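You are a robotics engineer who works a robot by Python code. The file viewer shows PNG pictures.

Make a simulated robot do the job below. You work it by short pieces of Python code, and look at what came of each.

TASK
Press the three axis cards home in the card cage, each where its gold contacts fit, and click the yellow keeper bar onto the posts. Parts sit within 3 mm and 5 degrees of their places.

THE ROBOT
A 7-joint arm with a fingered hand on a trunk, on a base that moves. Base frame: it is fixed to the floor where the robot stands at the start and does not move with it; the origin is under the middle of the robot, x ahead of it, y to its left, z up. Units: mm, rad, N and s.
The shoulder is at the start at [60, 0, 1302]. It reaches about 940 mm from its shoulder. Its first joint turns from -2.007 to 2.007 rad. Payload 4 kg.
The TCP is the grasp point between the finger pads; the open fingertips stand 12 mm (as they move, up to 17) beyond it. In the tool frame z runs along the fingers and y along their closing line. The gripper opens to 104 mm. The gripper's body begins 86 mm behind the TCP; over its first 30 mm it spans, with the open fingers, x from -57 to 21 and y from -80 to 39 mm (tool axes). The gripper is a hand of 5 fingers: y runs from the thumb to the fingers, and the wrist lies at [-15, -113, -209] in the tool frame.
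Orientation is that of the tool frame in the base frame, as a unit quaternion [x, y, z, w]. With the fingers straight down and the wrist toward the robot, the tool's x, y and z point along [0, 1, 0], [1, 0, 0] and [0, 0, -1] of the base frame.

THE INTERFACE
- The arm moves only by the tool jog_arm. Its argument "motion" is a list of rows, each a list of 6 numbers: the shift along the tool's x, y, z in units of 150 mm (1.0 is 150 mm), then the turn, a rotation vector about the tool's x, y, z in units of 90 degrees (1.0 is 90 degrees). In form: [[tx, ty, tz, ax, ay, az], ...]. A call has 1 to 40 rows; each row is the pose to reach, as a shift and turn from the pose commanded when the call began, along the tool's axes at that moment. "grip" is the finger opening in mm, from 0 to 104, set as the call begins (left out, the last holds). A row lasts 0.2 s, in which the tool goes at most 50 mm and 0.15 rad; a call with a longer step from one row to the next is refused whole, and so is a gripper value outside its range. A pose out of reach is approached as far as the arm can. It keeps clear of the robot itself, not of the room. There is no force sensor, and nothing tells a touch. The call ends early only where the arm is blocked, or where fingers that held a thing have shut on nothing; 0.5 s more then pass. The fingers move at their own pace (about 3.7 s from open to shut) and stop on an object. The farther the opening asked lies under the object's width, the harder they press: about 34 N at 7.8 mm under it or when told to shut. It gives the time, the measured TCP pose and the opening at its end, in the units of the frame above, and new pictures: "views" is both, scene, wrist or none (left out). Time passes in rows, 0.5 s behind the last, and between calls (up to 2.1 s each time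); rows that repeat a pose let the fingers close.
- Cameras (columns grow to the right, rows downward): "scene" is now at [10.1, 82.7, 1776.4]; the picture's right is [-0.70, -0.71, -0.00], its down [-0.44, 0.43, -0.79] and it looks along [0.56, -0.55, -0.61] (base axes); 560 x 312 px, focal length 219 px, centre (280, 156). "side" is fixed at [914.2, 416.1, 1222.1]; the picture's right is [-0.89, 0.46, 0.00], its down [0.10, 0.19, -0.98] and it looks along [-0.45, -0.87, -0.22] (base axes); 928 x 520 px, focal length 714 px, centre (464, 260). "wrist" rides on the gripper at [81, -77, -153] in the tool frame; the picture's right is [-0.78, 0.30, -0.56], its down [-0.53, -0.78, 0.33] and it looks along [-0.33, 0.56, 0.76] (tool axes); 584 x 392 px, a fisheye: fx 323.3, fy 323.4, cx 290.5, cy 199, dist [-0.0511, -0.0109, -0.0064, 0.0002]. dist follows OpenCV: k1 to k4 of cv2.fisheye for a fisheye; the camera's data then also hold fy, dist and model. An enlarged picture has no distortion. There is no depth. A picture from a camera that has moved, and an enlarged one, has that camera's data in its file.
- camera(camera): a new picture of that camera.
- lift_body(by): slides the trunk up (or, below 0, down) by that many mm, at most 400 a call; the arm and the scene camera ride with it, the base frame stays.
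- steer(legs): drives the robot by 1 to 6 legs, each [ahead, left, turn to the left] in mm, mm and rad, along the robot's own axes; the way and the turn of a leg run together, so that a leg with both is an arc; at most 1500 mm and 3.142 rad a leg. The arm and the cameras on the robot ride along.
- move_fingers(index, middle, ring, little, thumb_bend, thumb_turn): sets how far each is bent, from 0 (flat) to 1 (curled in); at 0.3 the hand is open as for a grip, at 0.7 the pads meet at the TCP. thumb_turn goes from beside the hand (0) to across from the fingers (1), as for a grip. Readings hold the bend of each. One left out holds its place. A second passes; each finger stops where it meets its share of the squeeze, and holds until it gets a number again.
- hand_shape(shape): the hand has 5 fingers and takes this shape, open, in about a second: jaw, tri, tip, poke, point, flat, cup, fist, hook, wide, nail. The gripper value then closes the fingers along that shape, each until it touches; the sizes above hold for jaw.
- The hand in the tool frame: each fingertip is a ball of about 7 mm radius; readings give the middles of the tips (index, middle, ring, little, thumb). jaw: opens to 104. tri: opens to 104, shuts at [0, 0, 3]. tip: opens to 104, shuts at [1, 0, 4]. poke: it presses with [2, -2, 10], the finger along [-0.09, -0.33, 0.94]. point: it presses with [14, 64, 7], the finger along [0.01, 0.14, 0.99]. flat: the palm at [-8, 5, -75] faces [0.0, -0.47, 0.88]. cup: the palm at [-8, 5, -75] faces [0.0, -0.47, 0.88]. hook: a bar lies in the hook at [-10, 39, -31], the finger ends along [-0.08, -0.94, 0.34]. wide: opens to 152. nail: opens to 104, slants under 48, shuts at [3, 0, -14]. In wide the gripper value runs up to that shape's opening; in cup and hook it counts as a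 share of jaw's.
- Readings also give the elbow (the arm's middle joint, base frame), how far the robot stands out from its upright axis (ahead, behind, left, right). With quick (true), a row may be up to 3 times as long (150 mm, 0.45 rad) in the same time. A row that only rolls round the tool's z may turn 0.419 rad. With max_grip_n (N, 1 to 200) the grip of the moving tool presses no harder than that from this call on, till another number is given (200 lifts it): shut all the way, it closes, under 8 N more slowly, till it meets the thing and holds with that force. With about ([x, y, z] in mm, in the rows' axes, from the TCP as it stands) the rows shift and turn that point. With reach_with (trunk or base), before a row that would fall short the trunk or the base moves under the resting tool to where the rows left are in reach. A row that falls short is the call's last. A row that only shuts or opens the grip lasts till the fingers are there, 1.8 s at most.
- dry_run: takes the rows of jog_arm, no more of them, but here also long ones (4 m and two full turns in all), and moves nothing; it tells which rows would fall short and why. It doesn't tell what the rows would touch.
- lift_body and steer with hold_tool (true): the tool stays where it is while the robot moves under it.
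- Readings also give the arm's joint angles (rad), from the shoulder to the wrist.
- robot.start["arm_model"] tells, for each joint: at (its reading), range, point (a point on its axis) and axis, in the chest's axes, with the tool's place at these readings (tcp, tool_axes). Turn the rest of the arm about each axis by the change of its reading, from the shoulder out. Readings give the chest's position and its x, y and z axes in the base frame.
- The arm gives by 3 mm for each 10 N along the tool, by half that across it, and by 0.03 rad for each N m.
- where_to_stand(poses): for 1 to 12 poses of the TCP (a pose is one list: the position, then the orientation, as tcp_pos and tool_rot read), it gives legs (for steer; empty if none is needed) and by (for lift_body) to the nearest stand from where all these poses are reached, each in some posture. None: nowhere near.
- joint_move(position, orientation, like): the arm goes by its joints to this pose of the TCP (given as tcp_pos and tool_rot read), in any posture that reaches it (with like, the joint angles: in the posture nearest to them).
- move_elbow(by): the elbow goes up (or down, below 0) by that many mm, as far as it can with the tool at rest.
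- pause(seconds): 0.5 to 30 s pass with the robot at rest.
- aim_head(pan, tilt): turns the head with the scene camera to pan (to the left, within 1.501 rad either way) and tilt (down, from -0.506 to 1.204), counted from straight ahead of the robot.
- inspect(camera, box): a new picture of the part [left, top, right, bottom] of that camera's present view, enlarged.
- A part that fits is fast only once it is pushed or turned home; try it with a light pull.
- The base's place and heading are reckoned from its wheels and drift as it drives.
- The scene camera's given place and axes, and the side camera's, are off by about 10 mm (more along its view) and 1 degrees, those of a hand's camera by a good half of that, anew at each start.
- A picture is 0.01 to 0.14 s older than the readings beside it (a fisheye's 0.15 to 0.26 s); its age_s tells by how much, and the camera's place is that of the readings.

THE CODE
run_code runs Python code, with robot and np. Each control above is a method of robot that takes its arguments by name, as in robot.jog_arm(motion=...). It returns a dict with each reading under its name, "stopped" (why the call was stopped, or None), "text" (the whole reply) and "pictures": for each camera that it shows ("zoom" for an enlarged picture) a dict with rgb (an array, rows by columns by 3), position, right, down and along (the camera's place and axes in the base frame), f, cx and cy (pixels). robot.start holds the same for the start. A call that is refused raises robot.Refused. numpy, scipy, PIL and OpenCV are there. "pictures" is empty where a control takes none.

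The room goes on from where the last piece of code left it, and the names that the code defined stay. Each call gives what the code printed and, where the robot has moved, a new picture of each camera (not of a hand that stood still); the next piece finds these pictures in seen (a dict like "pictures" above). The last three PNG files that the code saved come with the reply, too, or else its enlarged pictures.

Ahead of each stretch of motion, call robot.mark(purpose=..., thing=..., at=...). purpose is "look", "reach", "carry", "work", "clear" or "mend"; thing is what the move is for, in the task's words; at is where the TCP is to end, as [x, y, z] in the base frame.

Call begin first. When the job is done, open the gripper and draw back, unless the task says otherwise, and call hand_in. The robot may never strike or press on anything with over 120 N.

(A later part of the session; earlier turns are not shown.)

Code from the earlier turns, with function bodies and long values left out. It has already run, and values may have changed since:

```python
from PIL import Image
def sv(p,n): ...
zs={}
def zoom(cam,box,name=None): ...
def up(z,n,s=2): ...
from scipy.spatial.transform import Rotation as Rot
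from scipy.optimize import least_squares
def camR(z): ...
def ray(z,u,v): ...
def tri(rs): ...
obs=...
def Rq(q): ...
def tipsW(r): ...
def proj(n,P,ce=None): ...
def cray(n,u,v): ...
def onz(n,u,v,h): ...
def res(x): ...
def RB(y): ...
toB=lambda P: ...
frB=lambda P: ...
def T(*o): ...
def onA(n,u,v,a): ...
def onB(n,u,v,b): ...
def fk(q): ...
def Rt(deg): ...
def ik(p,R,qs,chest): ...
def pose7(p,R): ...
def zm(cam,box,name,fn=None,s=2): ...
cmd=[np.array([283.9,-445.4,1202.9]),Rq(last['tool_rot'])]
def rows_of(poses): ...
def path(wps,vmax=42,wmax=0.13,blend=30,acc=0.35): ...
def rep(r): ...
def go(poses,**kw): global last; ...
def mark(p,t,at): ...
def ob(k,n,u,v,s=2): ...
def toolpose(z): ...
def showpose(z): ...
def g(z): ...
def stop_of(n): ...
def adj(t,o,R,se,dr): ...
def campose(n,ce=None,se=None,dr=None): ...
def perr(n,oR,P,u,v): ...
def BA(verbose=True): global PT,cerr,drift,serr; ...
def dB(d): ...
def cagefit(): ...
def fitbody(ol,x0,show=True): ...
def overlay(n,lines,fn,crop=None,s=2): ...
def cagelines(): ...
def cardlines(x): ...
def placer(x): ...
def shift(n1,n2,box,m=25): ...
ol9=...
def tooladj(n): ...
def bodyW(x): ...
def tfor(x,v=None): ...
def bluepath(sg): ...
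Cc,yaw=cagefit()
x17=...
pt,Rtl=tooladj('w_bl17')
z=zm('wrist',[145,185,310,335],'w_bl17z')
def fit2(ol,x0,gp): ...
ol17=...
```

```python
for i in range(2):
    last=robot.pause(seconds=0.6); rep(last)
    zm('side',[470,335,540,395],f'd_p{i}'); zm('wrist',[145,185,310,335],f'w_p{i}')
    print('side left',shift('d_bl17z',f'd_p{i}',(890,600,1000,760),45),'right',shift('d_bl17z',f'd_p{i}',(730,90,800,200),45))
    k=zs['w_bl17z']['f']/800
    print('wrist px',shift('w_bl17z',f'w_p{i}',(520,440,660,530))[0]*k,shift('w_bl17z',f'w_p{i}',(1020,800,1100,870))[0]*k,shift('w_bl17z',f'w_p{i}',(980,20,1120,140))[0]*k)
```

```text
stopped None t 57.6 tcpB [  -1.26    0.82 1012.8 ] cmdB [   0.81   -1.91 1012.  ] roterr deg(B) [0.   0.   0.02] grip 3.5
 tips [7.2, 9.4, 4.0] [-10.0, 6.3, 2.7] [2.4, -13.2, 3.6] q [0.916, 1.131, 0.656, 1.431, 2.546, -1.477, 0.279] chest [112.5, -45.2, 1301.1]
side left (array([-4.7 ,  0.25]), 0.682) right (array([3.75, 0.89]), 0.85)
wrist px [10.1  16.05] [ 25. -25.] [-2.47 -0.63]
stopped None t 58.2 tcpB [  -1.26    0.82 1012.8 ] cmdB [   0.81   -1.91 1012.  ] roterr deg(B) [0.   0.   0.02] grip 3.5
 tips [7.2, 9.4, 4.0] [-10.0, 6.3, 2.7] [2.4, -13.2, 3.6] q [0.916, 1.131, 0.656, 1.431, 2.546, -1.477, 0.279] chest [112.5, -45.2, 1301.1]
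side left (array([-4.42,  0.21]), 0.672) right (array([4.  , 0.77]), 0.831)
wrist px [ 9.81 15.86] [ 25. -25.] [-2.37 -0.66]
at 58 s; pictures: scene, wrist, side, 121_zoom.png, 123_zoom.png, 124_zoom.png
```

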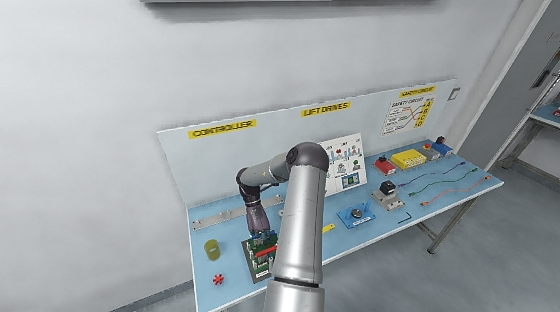

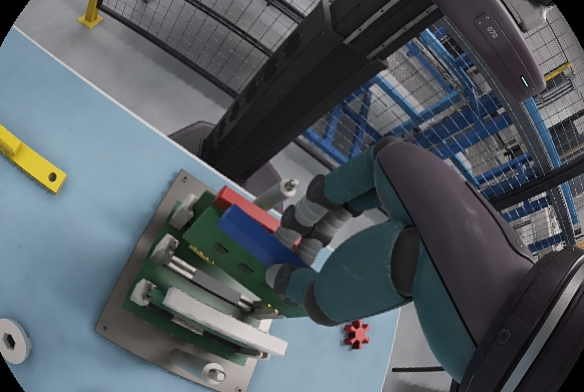

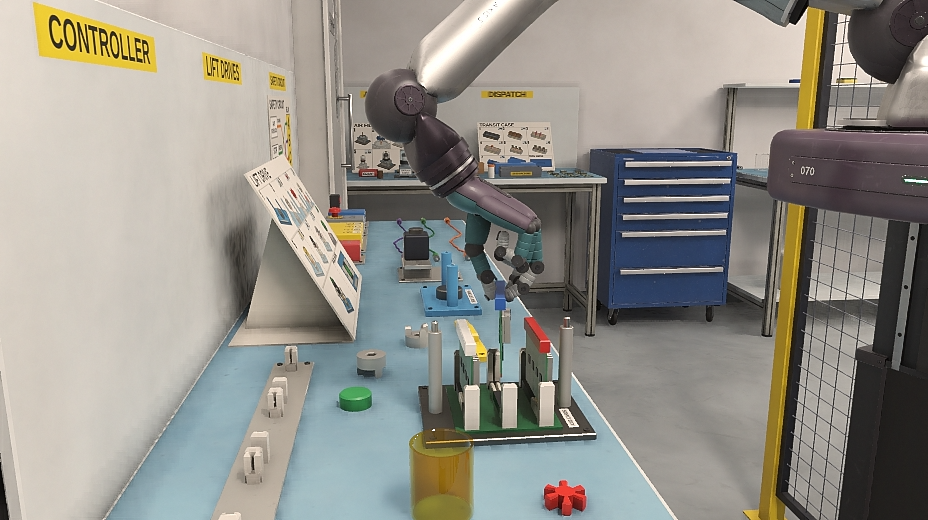

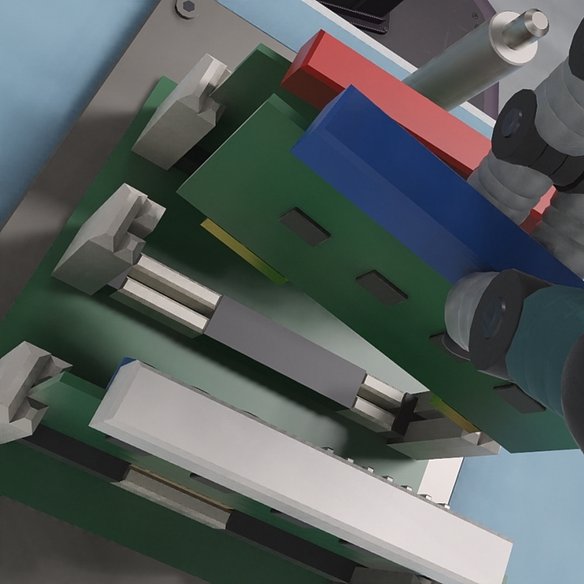

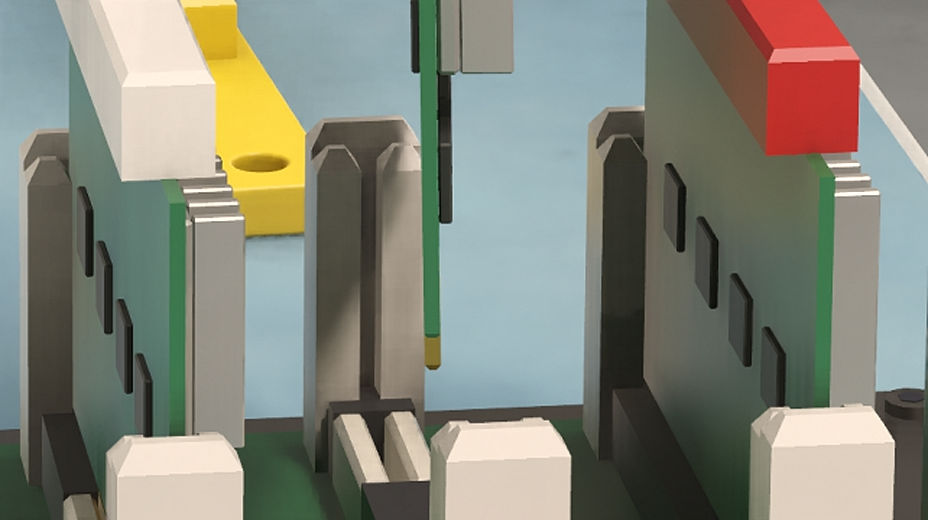

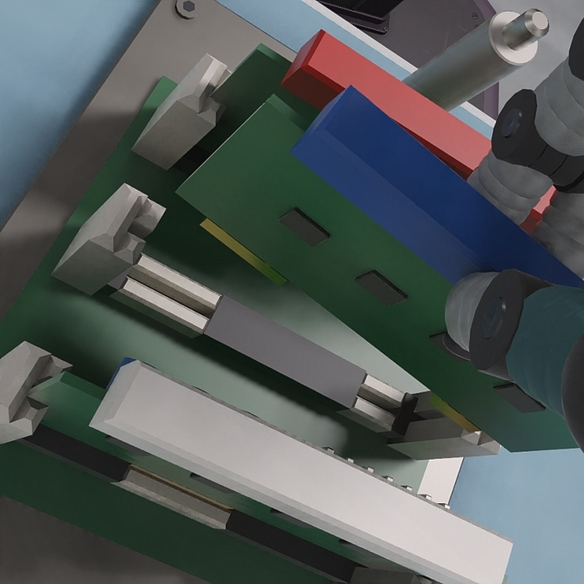

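```python
zm('side',[420,270,600,410],'d_bl18','a.png')
def upg(z,fn,gm=0.7): Image.fromarray((255*(z['rgb']/255.)**gm).astype(np.uint8)).resize((z['rgb'].shape[1]*2,z['rgb'].shape[0]*2),Image.LANCZOS).save(fn)
upg(zm('wrist',[100,140,350,390],'w_bl18'),'b.png'); upg(zs['w_p1'],'c.png')
print(shift('d_p0','d_p1',(820,600,920,760),20),last['bend'])
```

```text
(array([ 0.27, -0.05]), 0.989) [0.69, 0.71, 1.0, 1.0, 0.66, 1.0]
at 58 s; pictures: a.png, b.png, c.png
```

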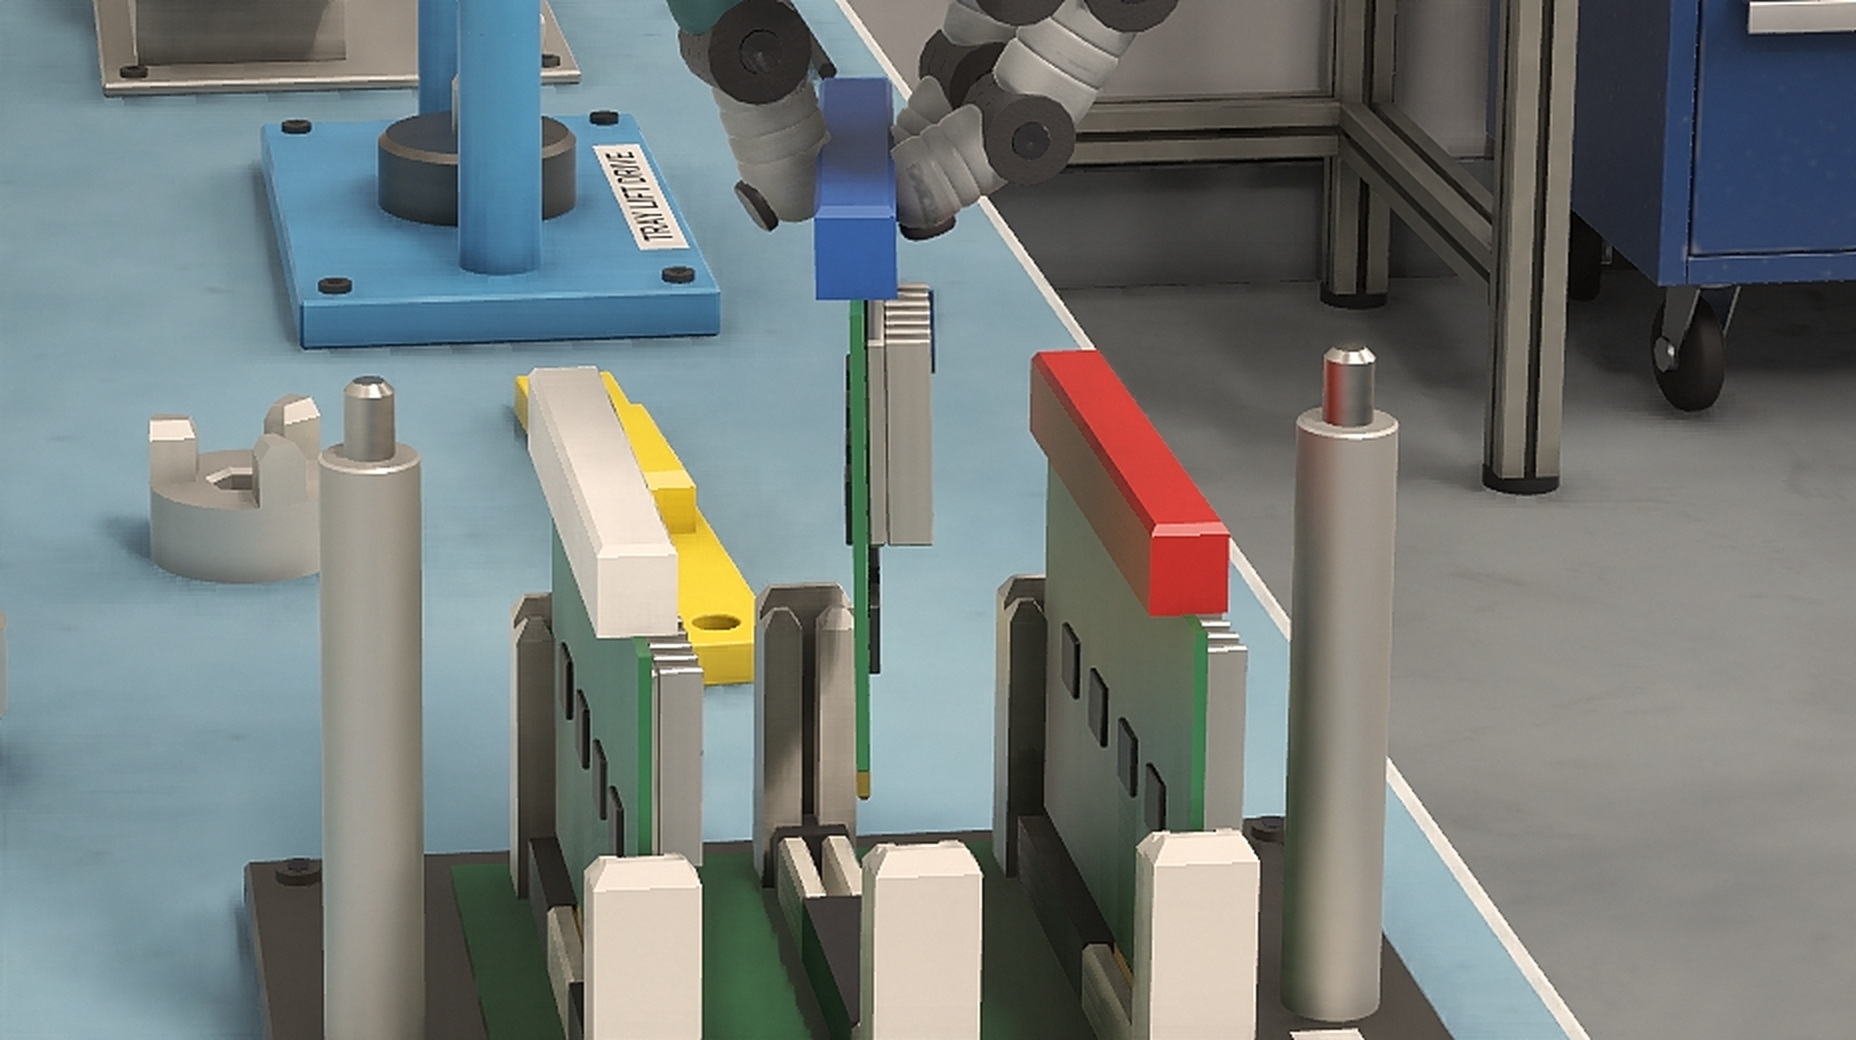

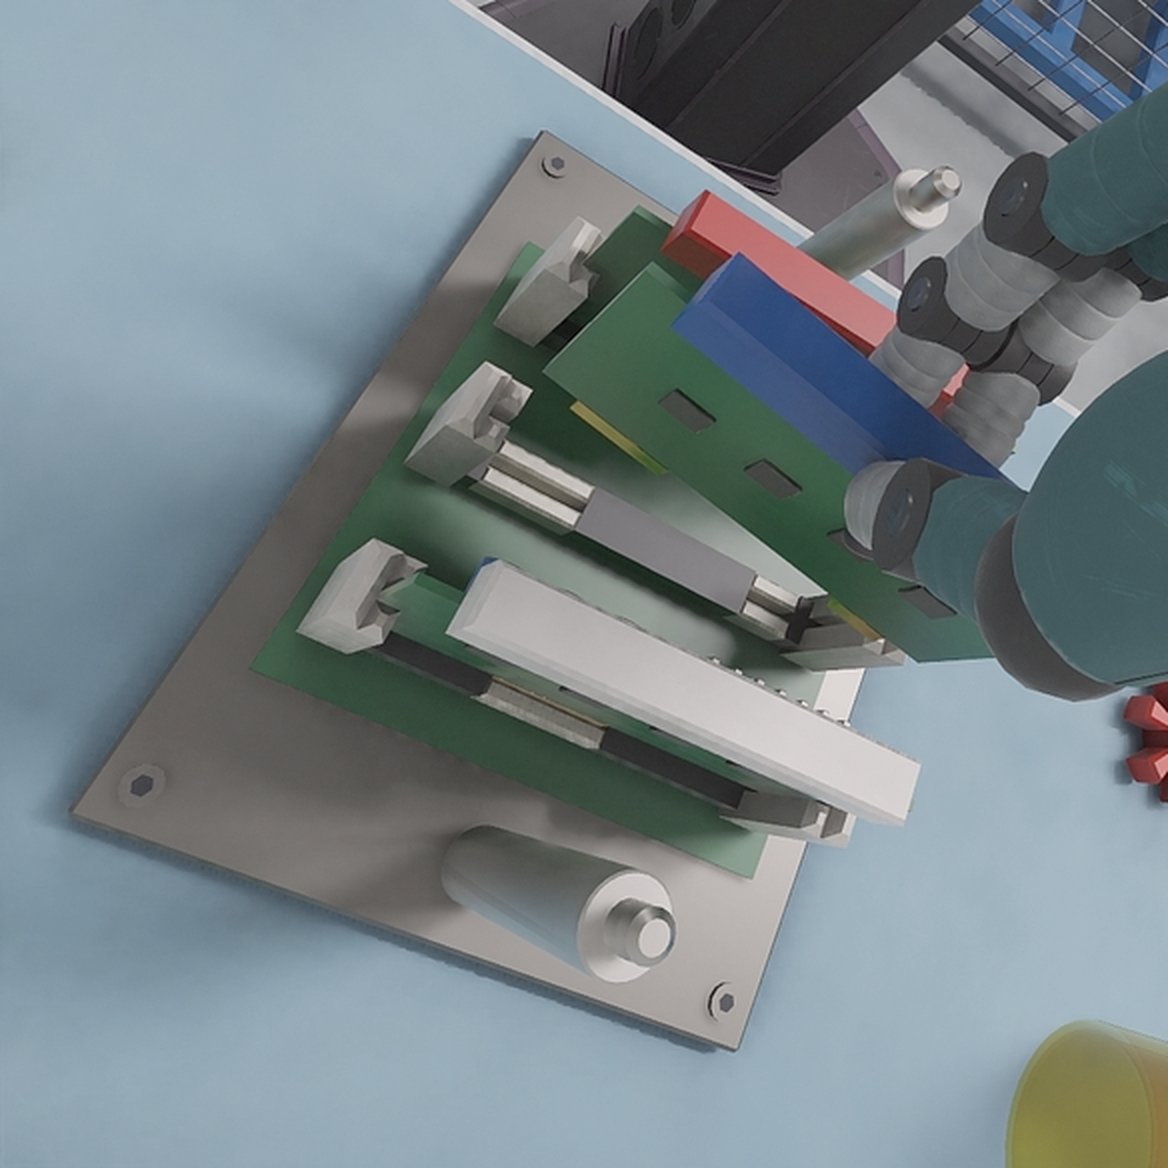

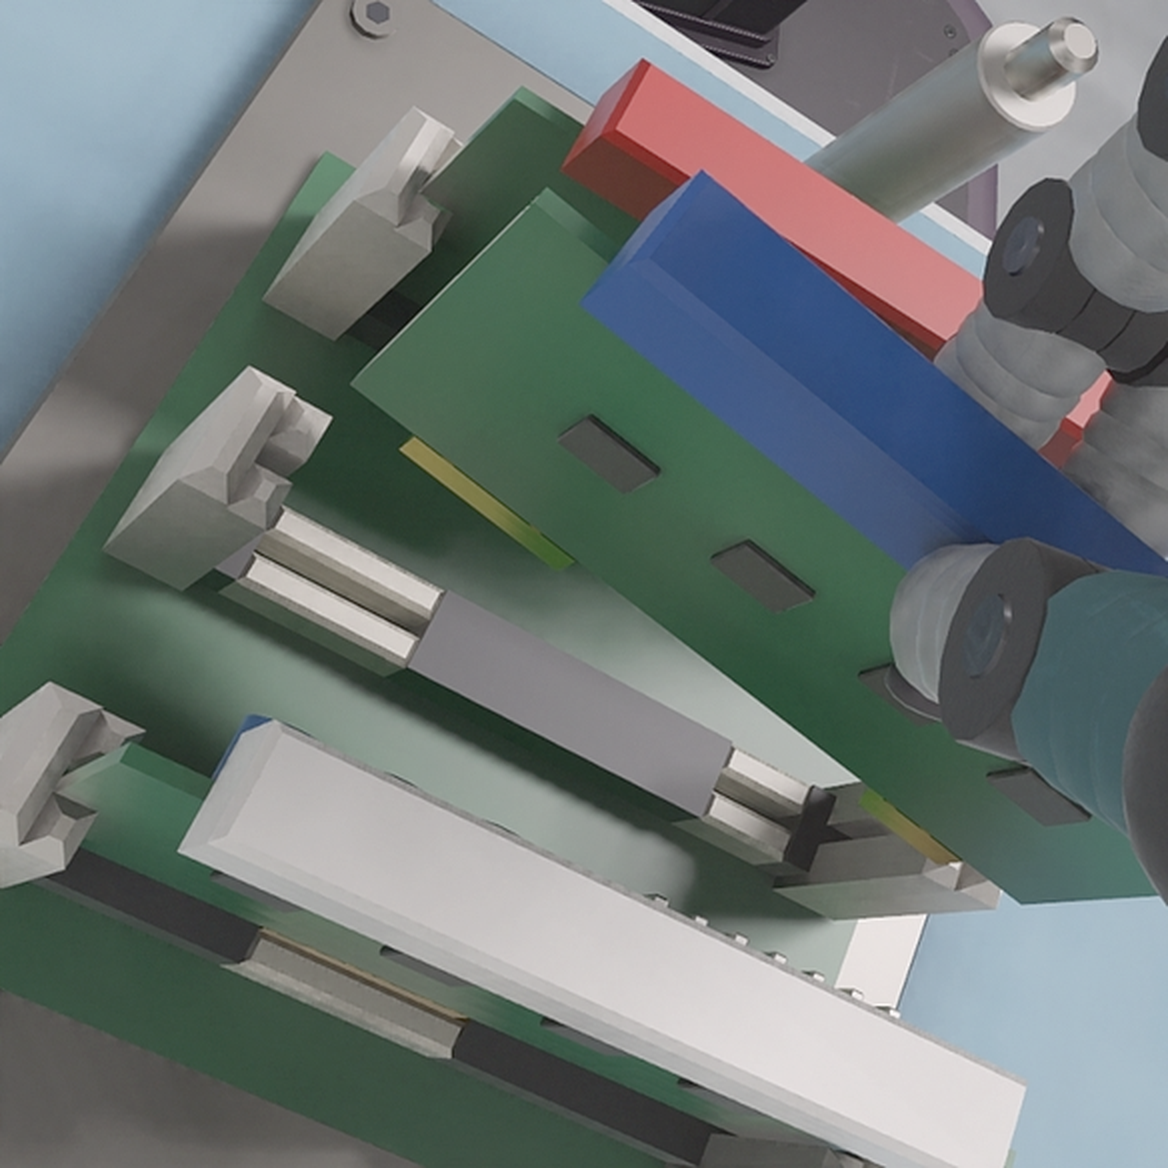

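```python
for k in obs: obs[k]=[o for o in obs[k] if o[0]!='w_bl17']
for k,u,v in [('cNR',557,163),('pN',948,180),('cFR',142,785),('pF',653,937),('cFL',727,1002)]: ob(k,'w_bl18',u,v)
BA(False); Cc,yaw=cagefit(); print(Cc,np.degrees(yaw))
ol18=[('w_p1',548,188,(-1,-55,70)),('w_p1',352,384,(1,-55,0.6)),('w_p1',1020,904,(1,55,0.6)),('w_p1',582,302,(6,-46,70)),('w_p1',657,257,(5,-45,84)),
('d_bl18',850,316,(1,55,70)),('d_bl18',864,316,(-1,55,70)),('d_bl18',817,299,(6,46,70)),('d_bl18',897,299,(-6,46,70)),('d_bl18',886,78,(-5,-45,84)),('d_bl18',825,78,(5,-45,84)),('d_bl18',856,770,(1,55,0.6)),('d_bl18',870,770,(-1,55,0.6))]
x18=fitbody(ol18,[0,0,932,0,0,0]); xw,xs=fit2(ol18,x18,[0,0,77])
pt,Rtl=tooladj('w_bl18'); print('actual-cmd',toB(pt)-toB(cmd[0]),np.degrees(Rot.from_matrix(Rtl@cmd[1].T).as_rotvec())@RB(yaw))
pc=placer(x18)
pl=path([pc([0,0,930],3),pc([0,0,925],3)],wmax=0.05); pl+=pl[-1:]
if abs(x18[5]+9)<3 and abs(x18[2]-932.5)<2:
    r=go(pl)
    zm('side',[420,270,600,410],'d_bl19','a.png')
    upg(zm('wrist',[100,140,350,390],'w_bl19'),'b.png'); zm('side',[470,335,540,395],'d_bl19z','c.png')
```

```text
[ 519.24 -269.91    0.  ] -20.833215524553378
pose (bench) [ -0.05   2.78 932.57   1.8    1.26  -9.5 ] res [0.06 0.15 0.3  0.26 0.53 0.03 0.07 0.25 0.16 0.51 0.41 0.07 0.04]
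wrist [ -0.05   2.67 932.52   1.65   1.34  -9.7 ] 
side  [  0.23   3.12 932.53   2.     1.15  -9.3 ] 
res [0.21 0.25 0.2  0.2  0.42 0.14 0.15 0.16 0.17 0.17 0.1  0.04 0.05 0.09]
actual-cmd [-1.97  1.92  0.94] [-0.09 -0.05  0.04]
stopped None t 60.1 tcpB [  -2.29   -0.01 1005.9 ] cmdB [  -0.47   -2.   1004.53] roterr deg(B) [-0.18  0.23 -0.08] grip 3.5
 tips [7.8, 7.9, 3.8] [-10.0, 6.3, 2.7] [0.5, -13.2, 3.4] q [0.878, 1.121, 0.646, 1.48, 2.449, -1.445, 0.227] chest [112.5, -45.1, 1301.1]
at 60 s; pictures: scene, wrist, side, a.png, b.png, c.png
```

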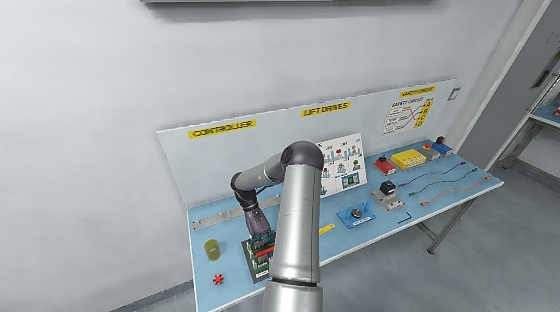

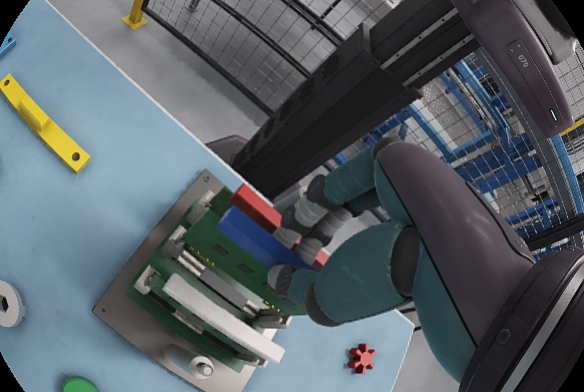

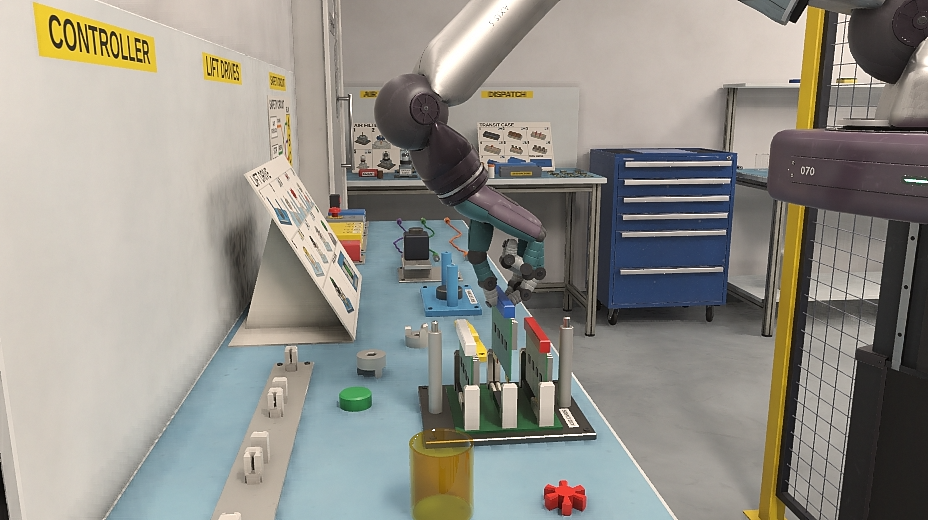

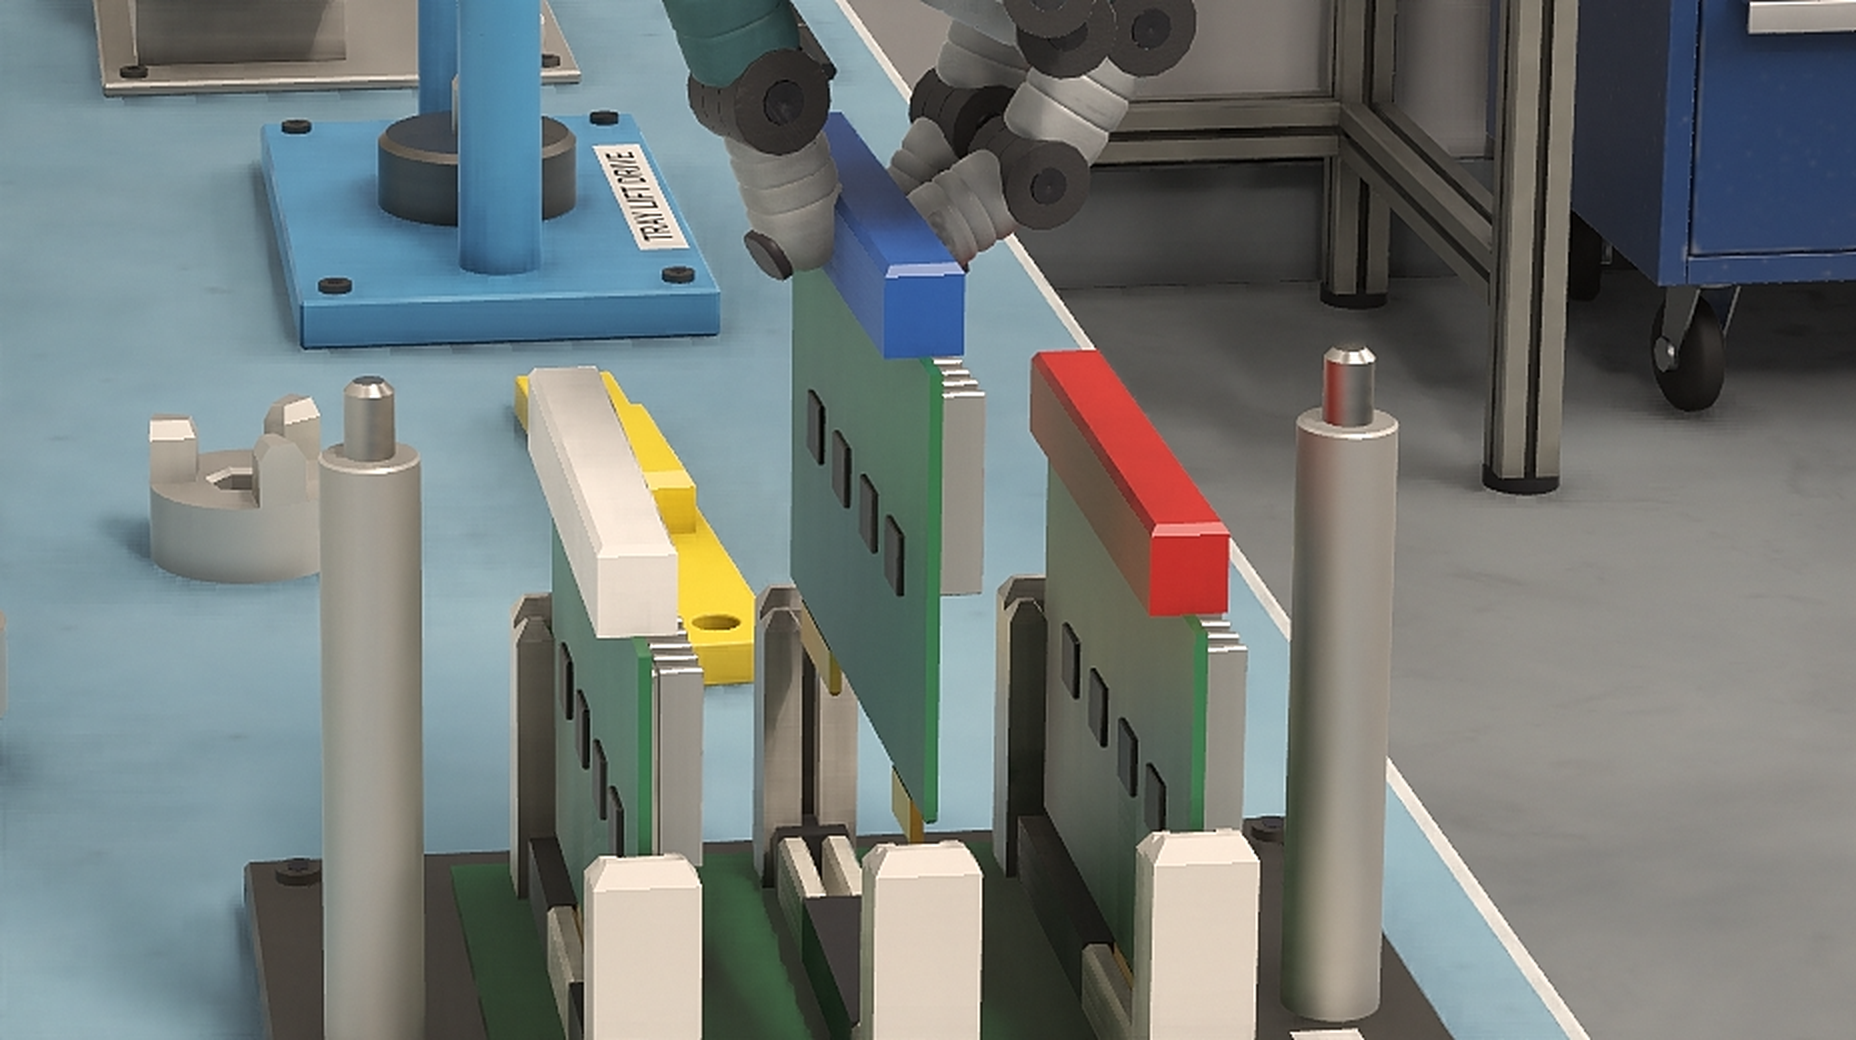

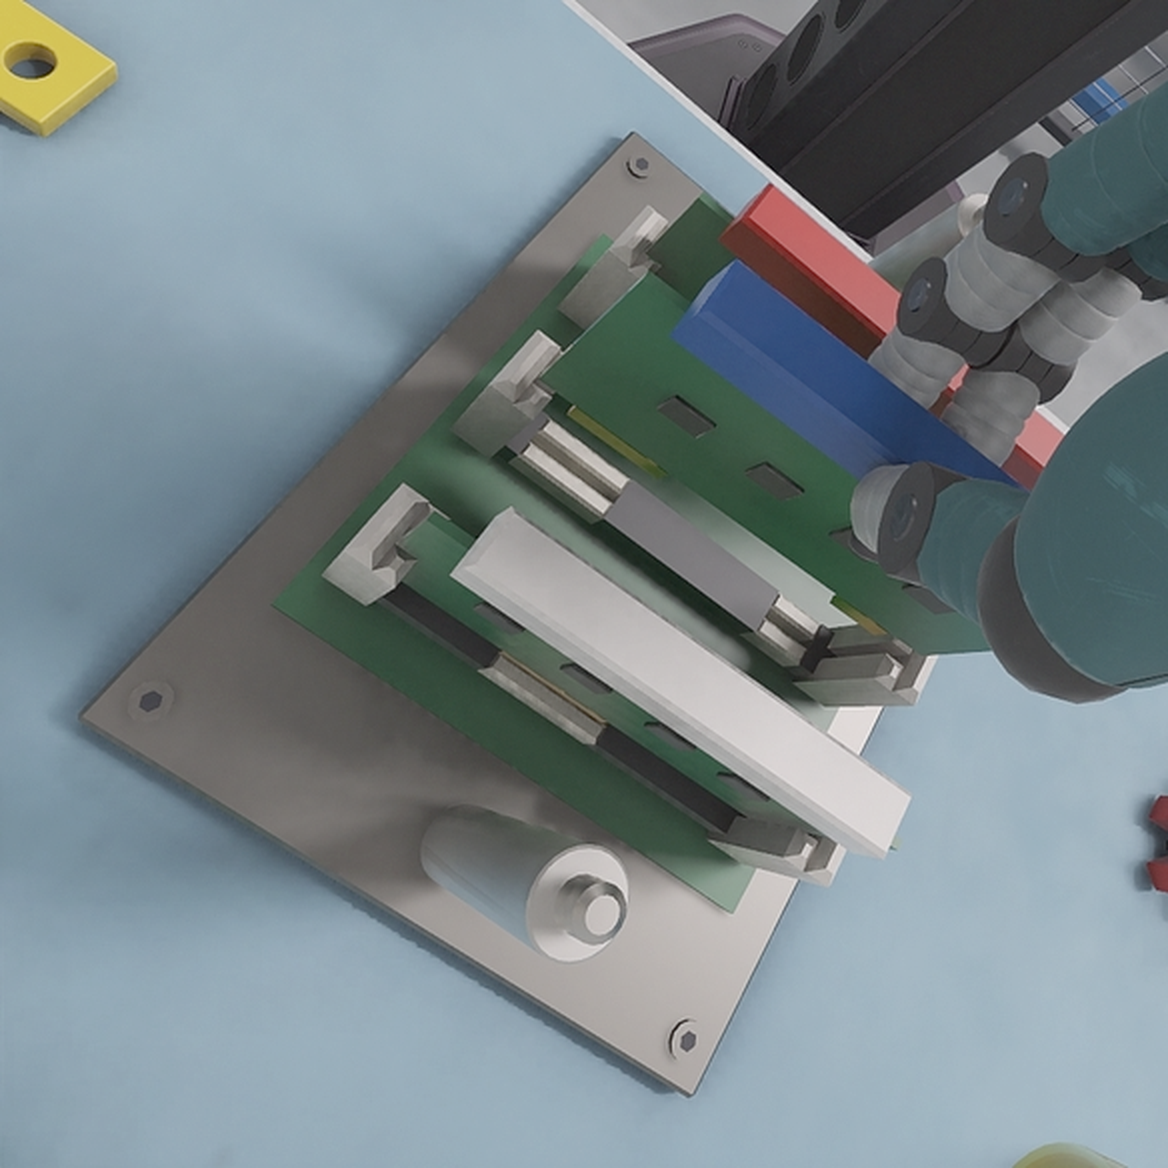

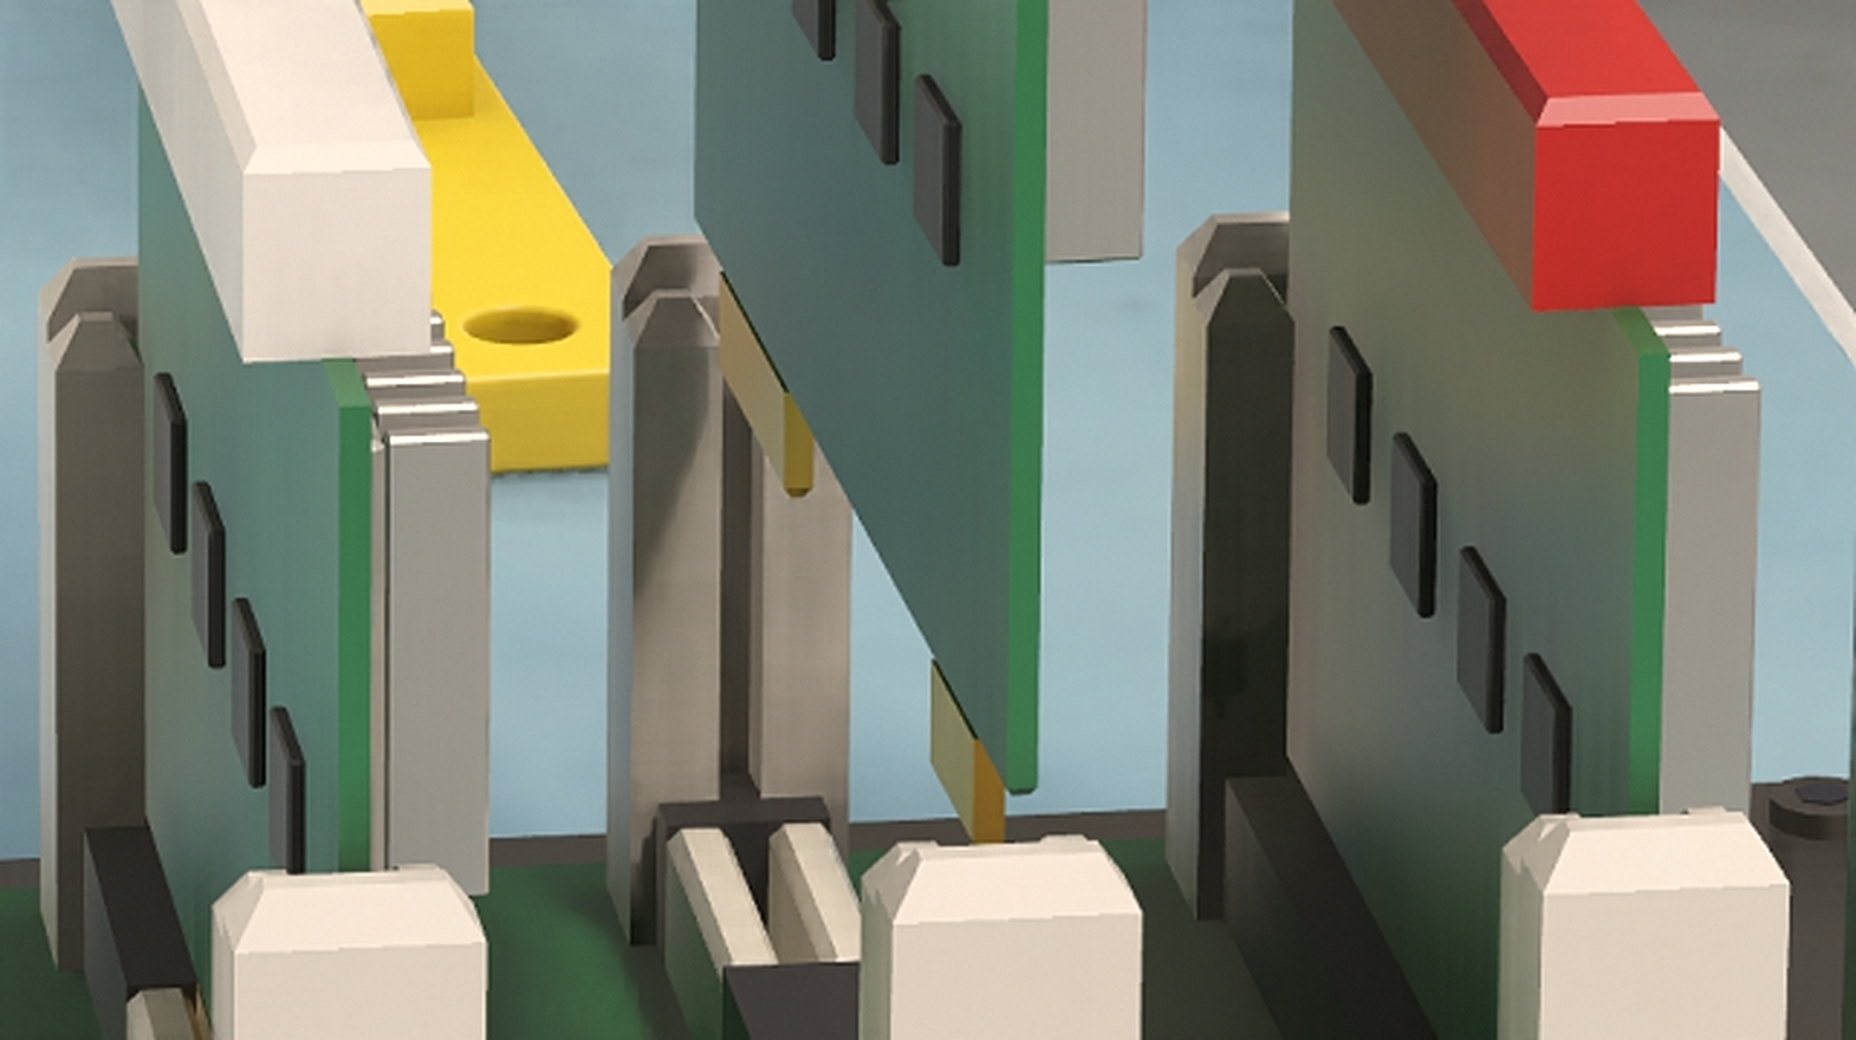

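```python
for k,u,v in [('cNR',642,164),('cFR',150,700),('pF',602,914),('cFL',688,1041),('hL',30,60)]: ob(k,'w_bl19',u,v)
BA(False); Cc,yaw=cagefit(); print(Cc,np.degrees(yaw))
ol19=[('w_bl19',646,271,(-1,-55,70)),('w_bl19',539,378,(1,-55,0.6)),('w_bl19',924,655,(1,55,0.6)),('w_bl19',671,335,(6,-46,70)),
('d_bl19',929,374,(1,55,70)),('d_bl19',943,374,(-1,55,70)),('d_bl19',884,358,(6,46,70)),('d_bl19',963,355,(-6,46,70)),('d_bl19',838,113,(-5,-45,84)),('d_bl19z',694,214,(1,-55,0.6)),('d_bl19z',1006,789,(1,55,0.6)),('d_bl19z',1038,788,(-1,55,0.6))]
x19=fitbody(ol19,[0,0,925,0,0,0]); xw,xs=fit2(ol19,x19,[0,0,77])
pc=placer(x19)
if np.abs(x19-[0,0,925,0,0,0]).max()<2.2 and abs(xw[5]-xs[5])<1:
    pl=path([pc([0,0,924],1),pc([0,0,916],3)],wmax=0.025)
    r=go(pl)
    zm('side',[420,280,600,420],'d_bl20','a.png')
    upg(zm('wrist',[100,140,350,390],'w_bl20'),'b.png')
```

```text
[ 519.09 -269.81    0.  ] -20.822835144759885
pose (bench) [  0.05   0.09 925.25  -0.12   0.31   1.84] res [0.34 0.17 0.28 0.47 0.08 0.05 0.08 0.12 0.46 0.24 0.16 0.11]
wrist [ -0.16   0.18 925.22  -0.     0.48   1.74] 
side  [  0.17  -0.   925.22  -0.14   0.24   1.91] 
res [0.3  0.12 0.12 0.5  0.11 0.02 0.08 0.08 0.4  0.22 0.08 0.06 0.05]
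stopped None t 61.8 tcpB [ -0.82  -0.09 997.7 ] cmdB [ -0.85  -2.28 995.27] roterr deg(B) [-0.05 -0.01  0.14] grip 4.9
 tips [4.9, 7.4, 2.8] [-9.2, 8.7, 3.4] [-3.3, -11.6, 1.5] q [0.883, 1.138, 0.641, 1.475, 2.45, -1.422, 0.243] chest [112.5, -45.1, 1301.1]
at 62 s; pictures: scene, wrist, side, a.png, b.png
```

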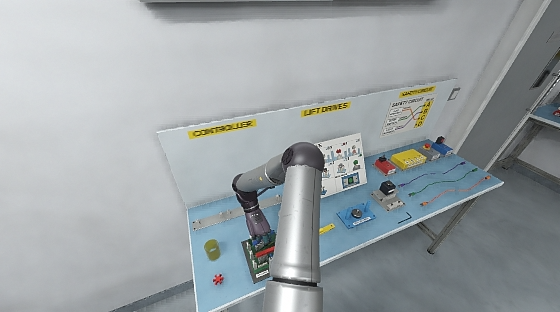

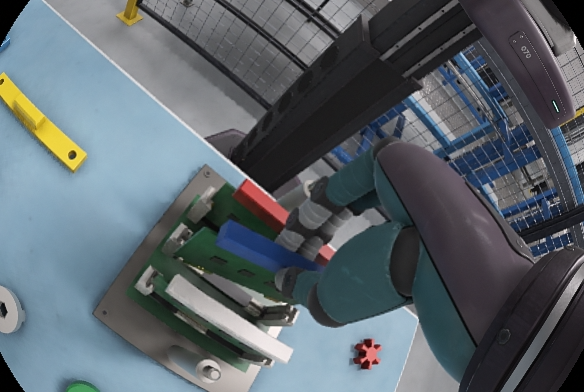

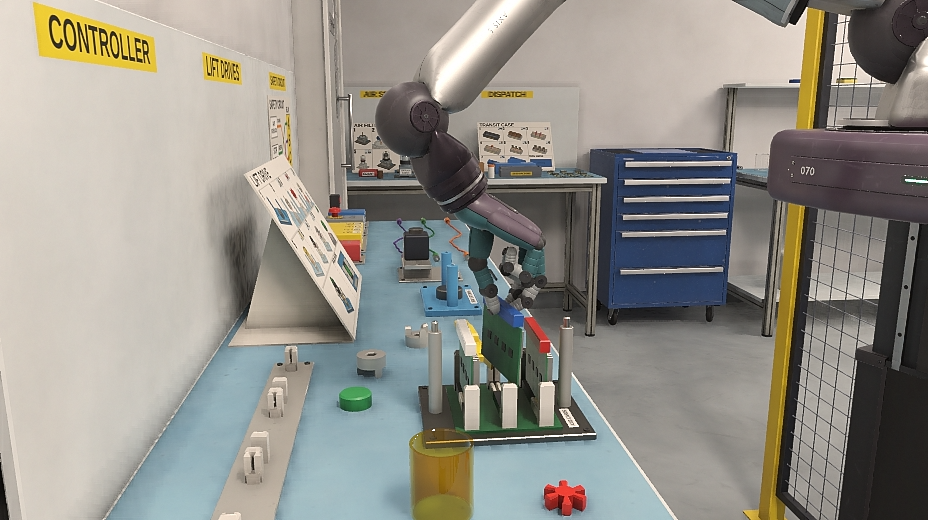

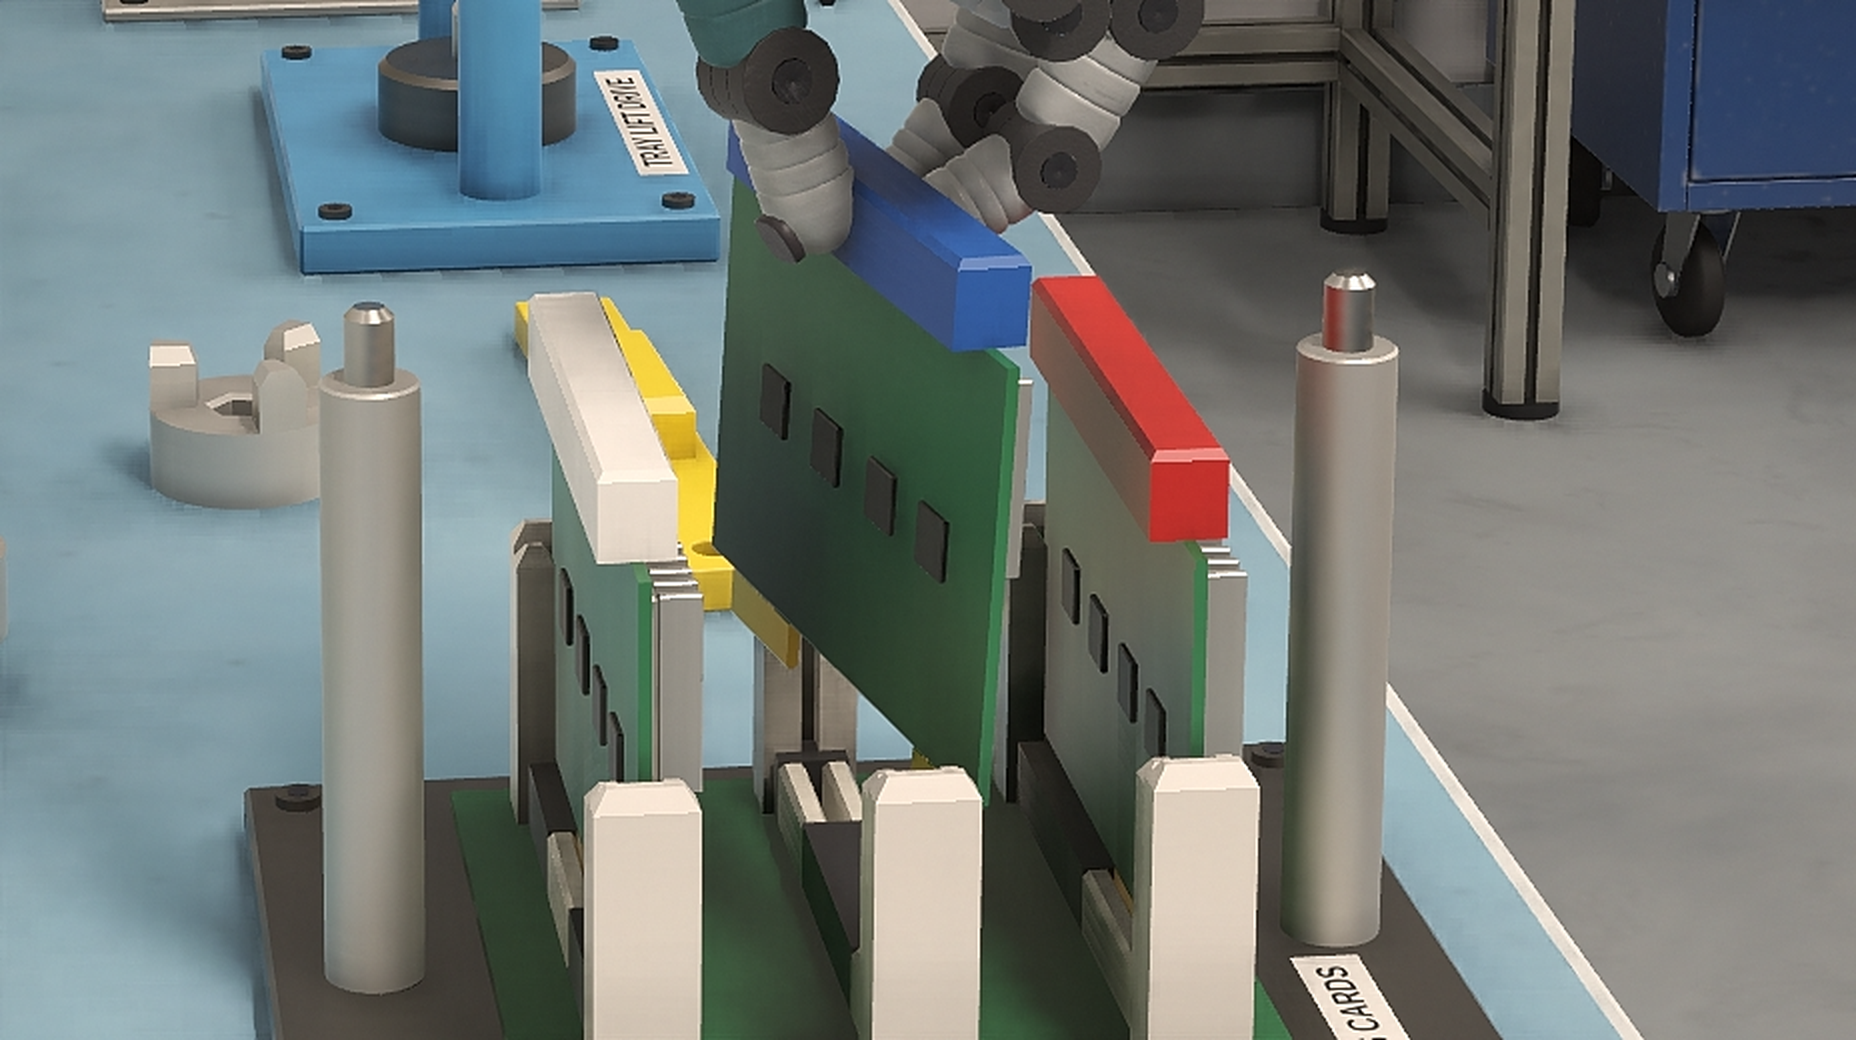

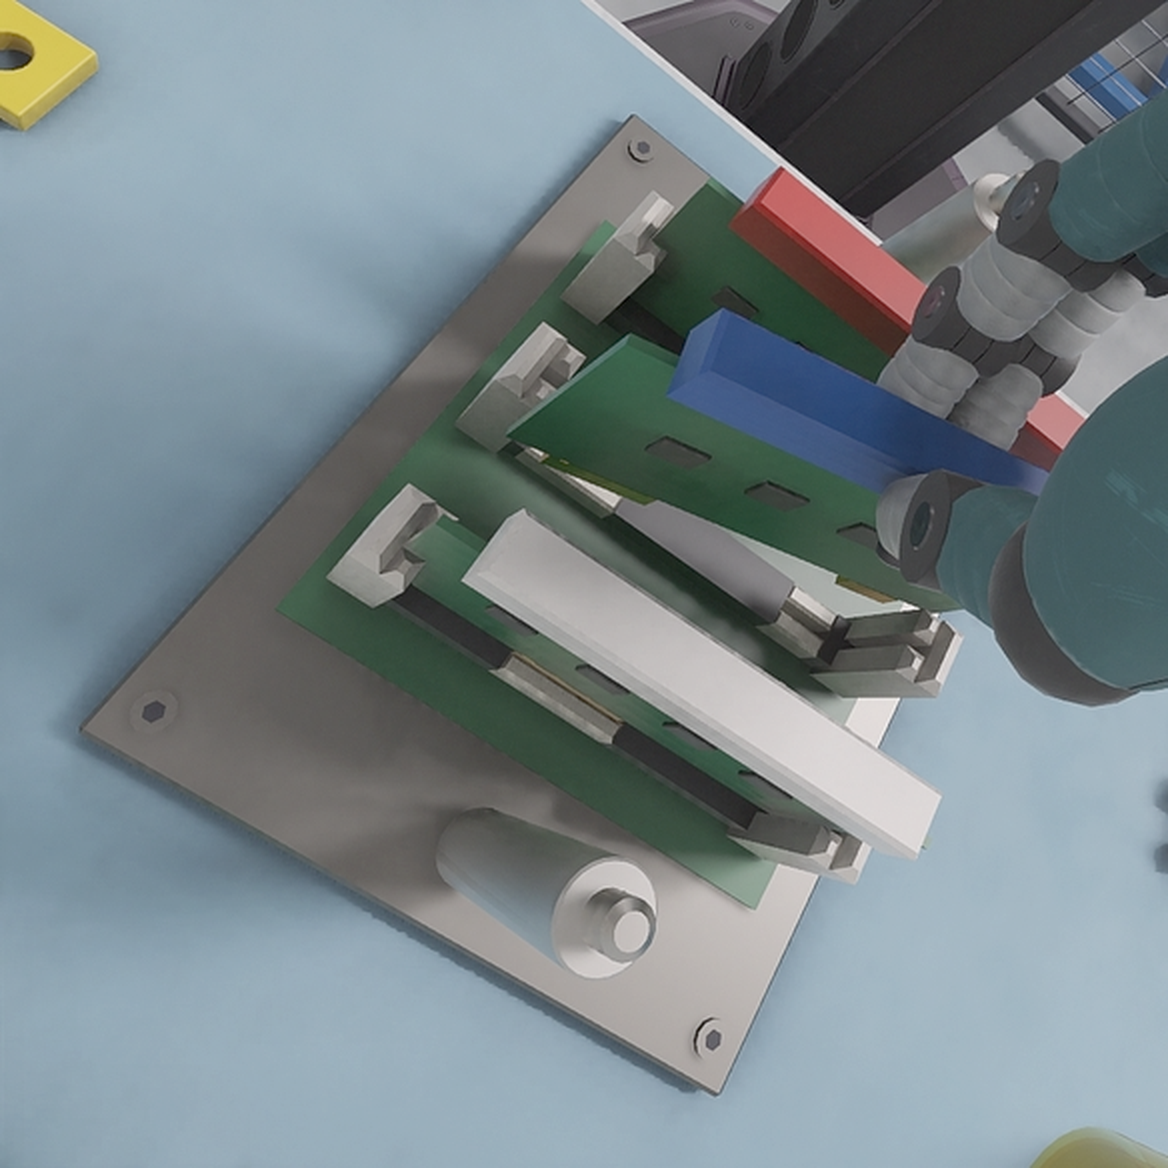

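```python
mark('mend','blue axis card',dB([0,0,13]))
p1=dB([0,0,13]); pl=path([(p1,cmd[1],6),(p1,RB(np.radians(-10))@cmd[1])],wmax=0.06); pl+=pl[-1:]*3
r=go(pl,max_grip_n=12); print(r['bend'])
zm('side',[420,270,600,410],'d_bl21','a.png')
upg(zm('wrist',[100,140,350,390],'w_bl21'),'b.png'); zm('side',[470,335,540,395],'d_bl21z','c.png')
```

```text
stopped None t 64.1 tcpB [  -1.83   -0.79 1010.2 ] cmdB [  -0.85   -2.28 1008.27] roterr deg(B) [-0.07  0.22 -0.05] grip 6.2
 tips [9.3, 9.2, 3.9] [-9.2, 8.0, 3.0] [0.1, -14.0, 2.8] q [0.913, 1.124, 0.648, 1.45, 2.545, -1.442, 0.333] chest [112.5, -45.2, 1301.1]
[0.68, 0.7, 1.0, 1.0, 0.66, 1.0]
at 64 s; pictures: scene, wrist, side, a.png, b.png, c.png
```

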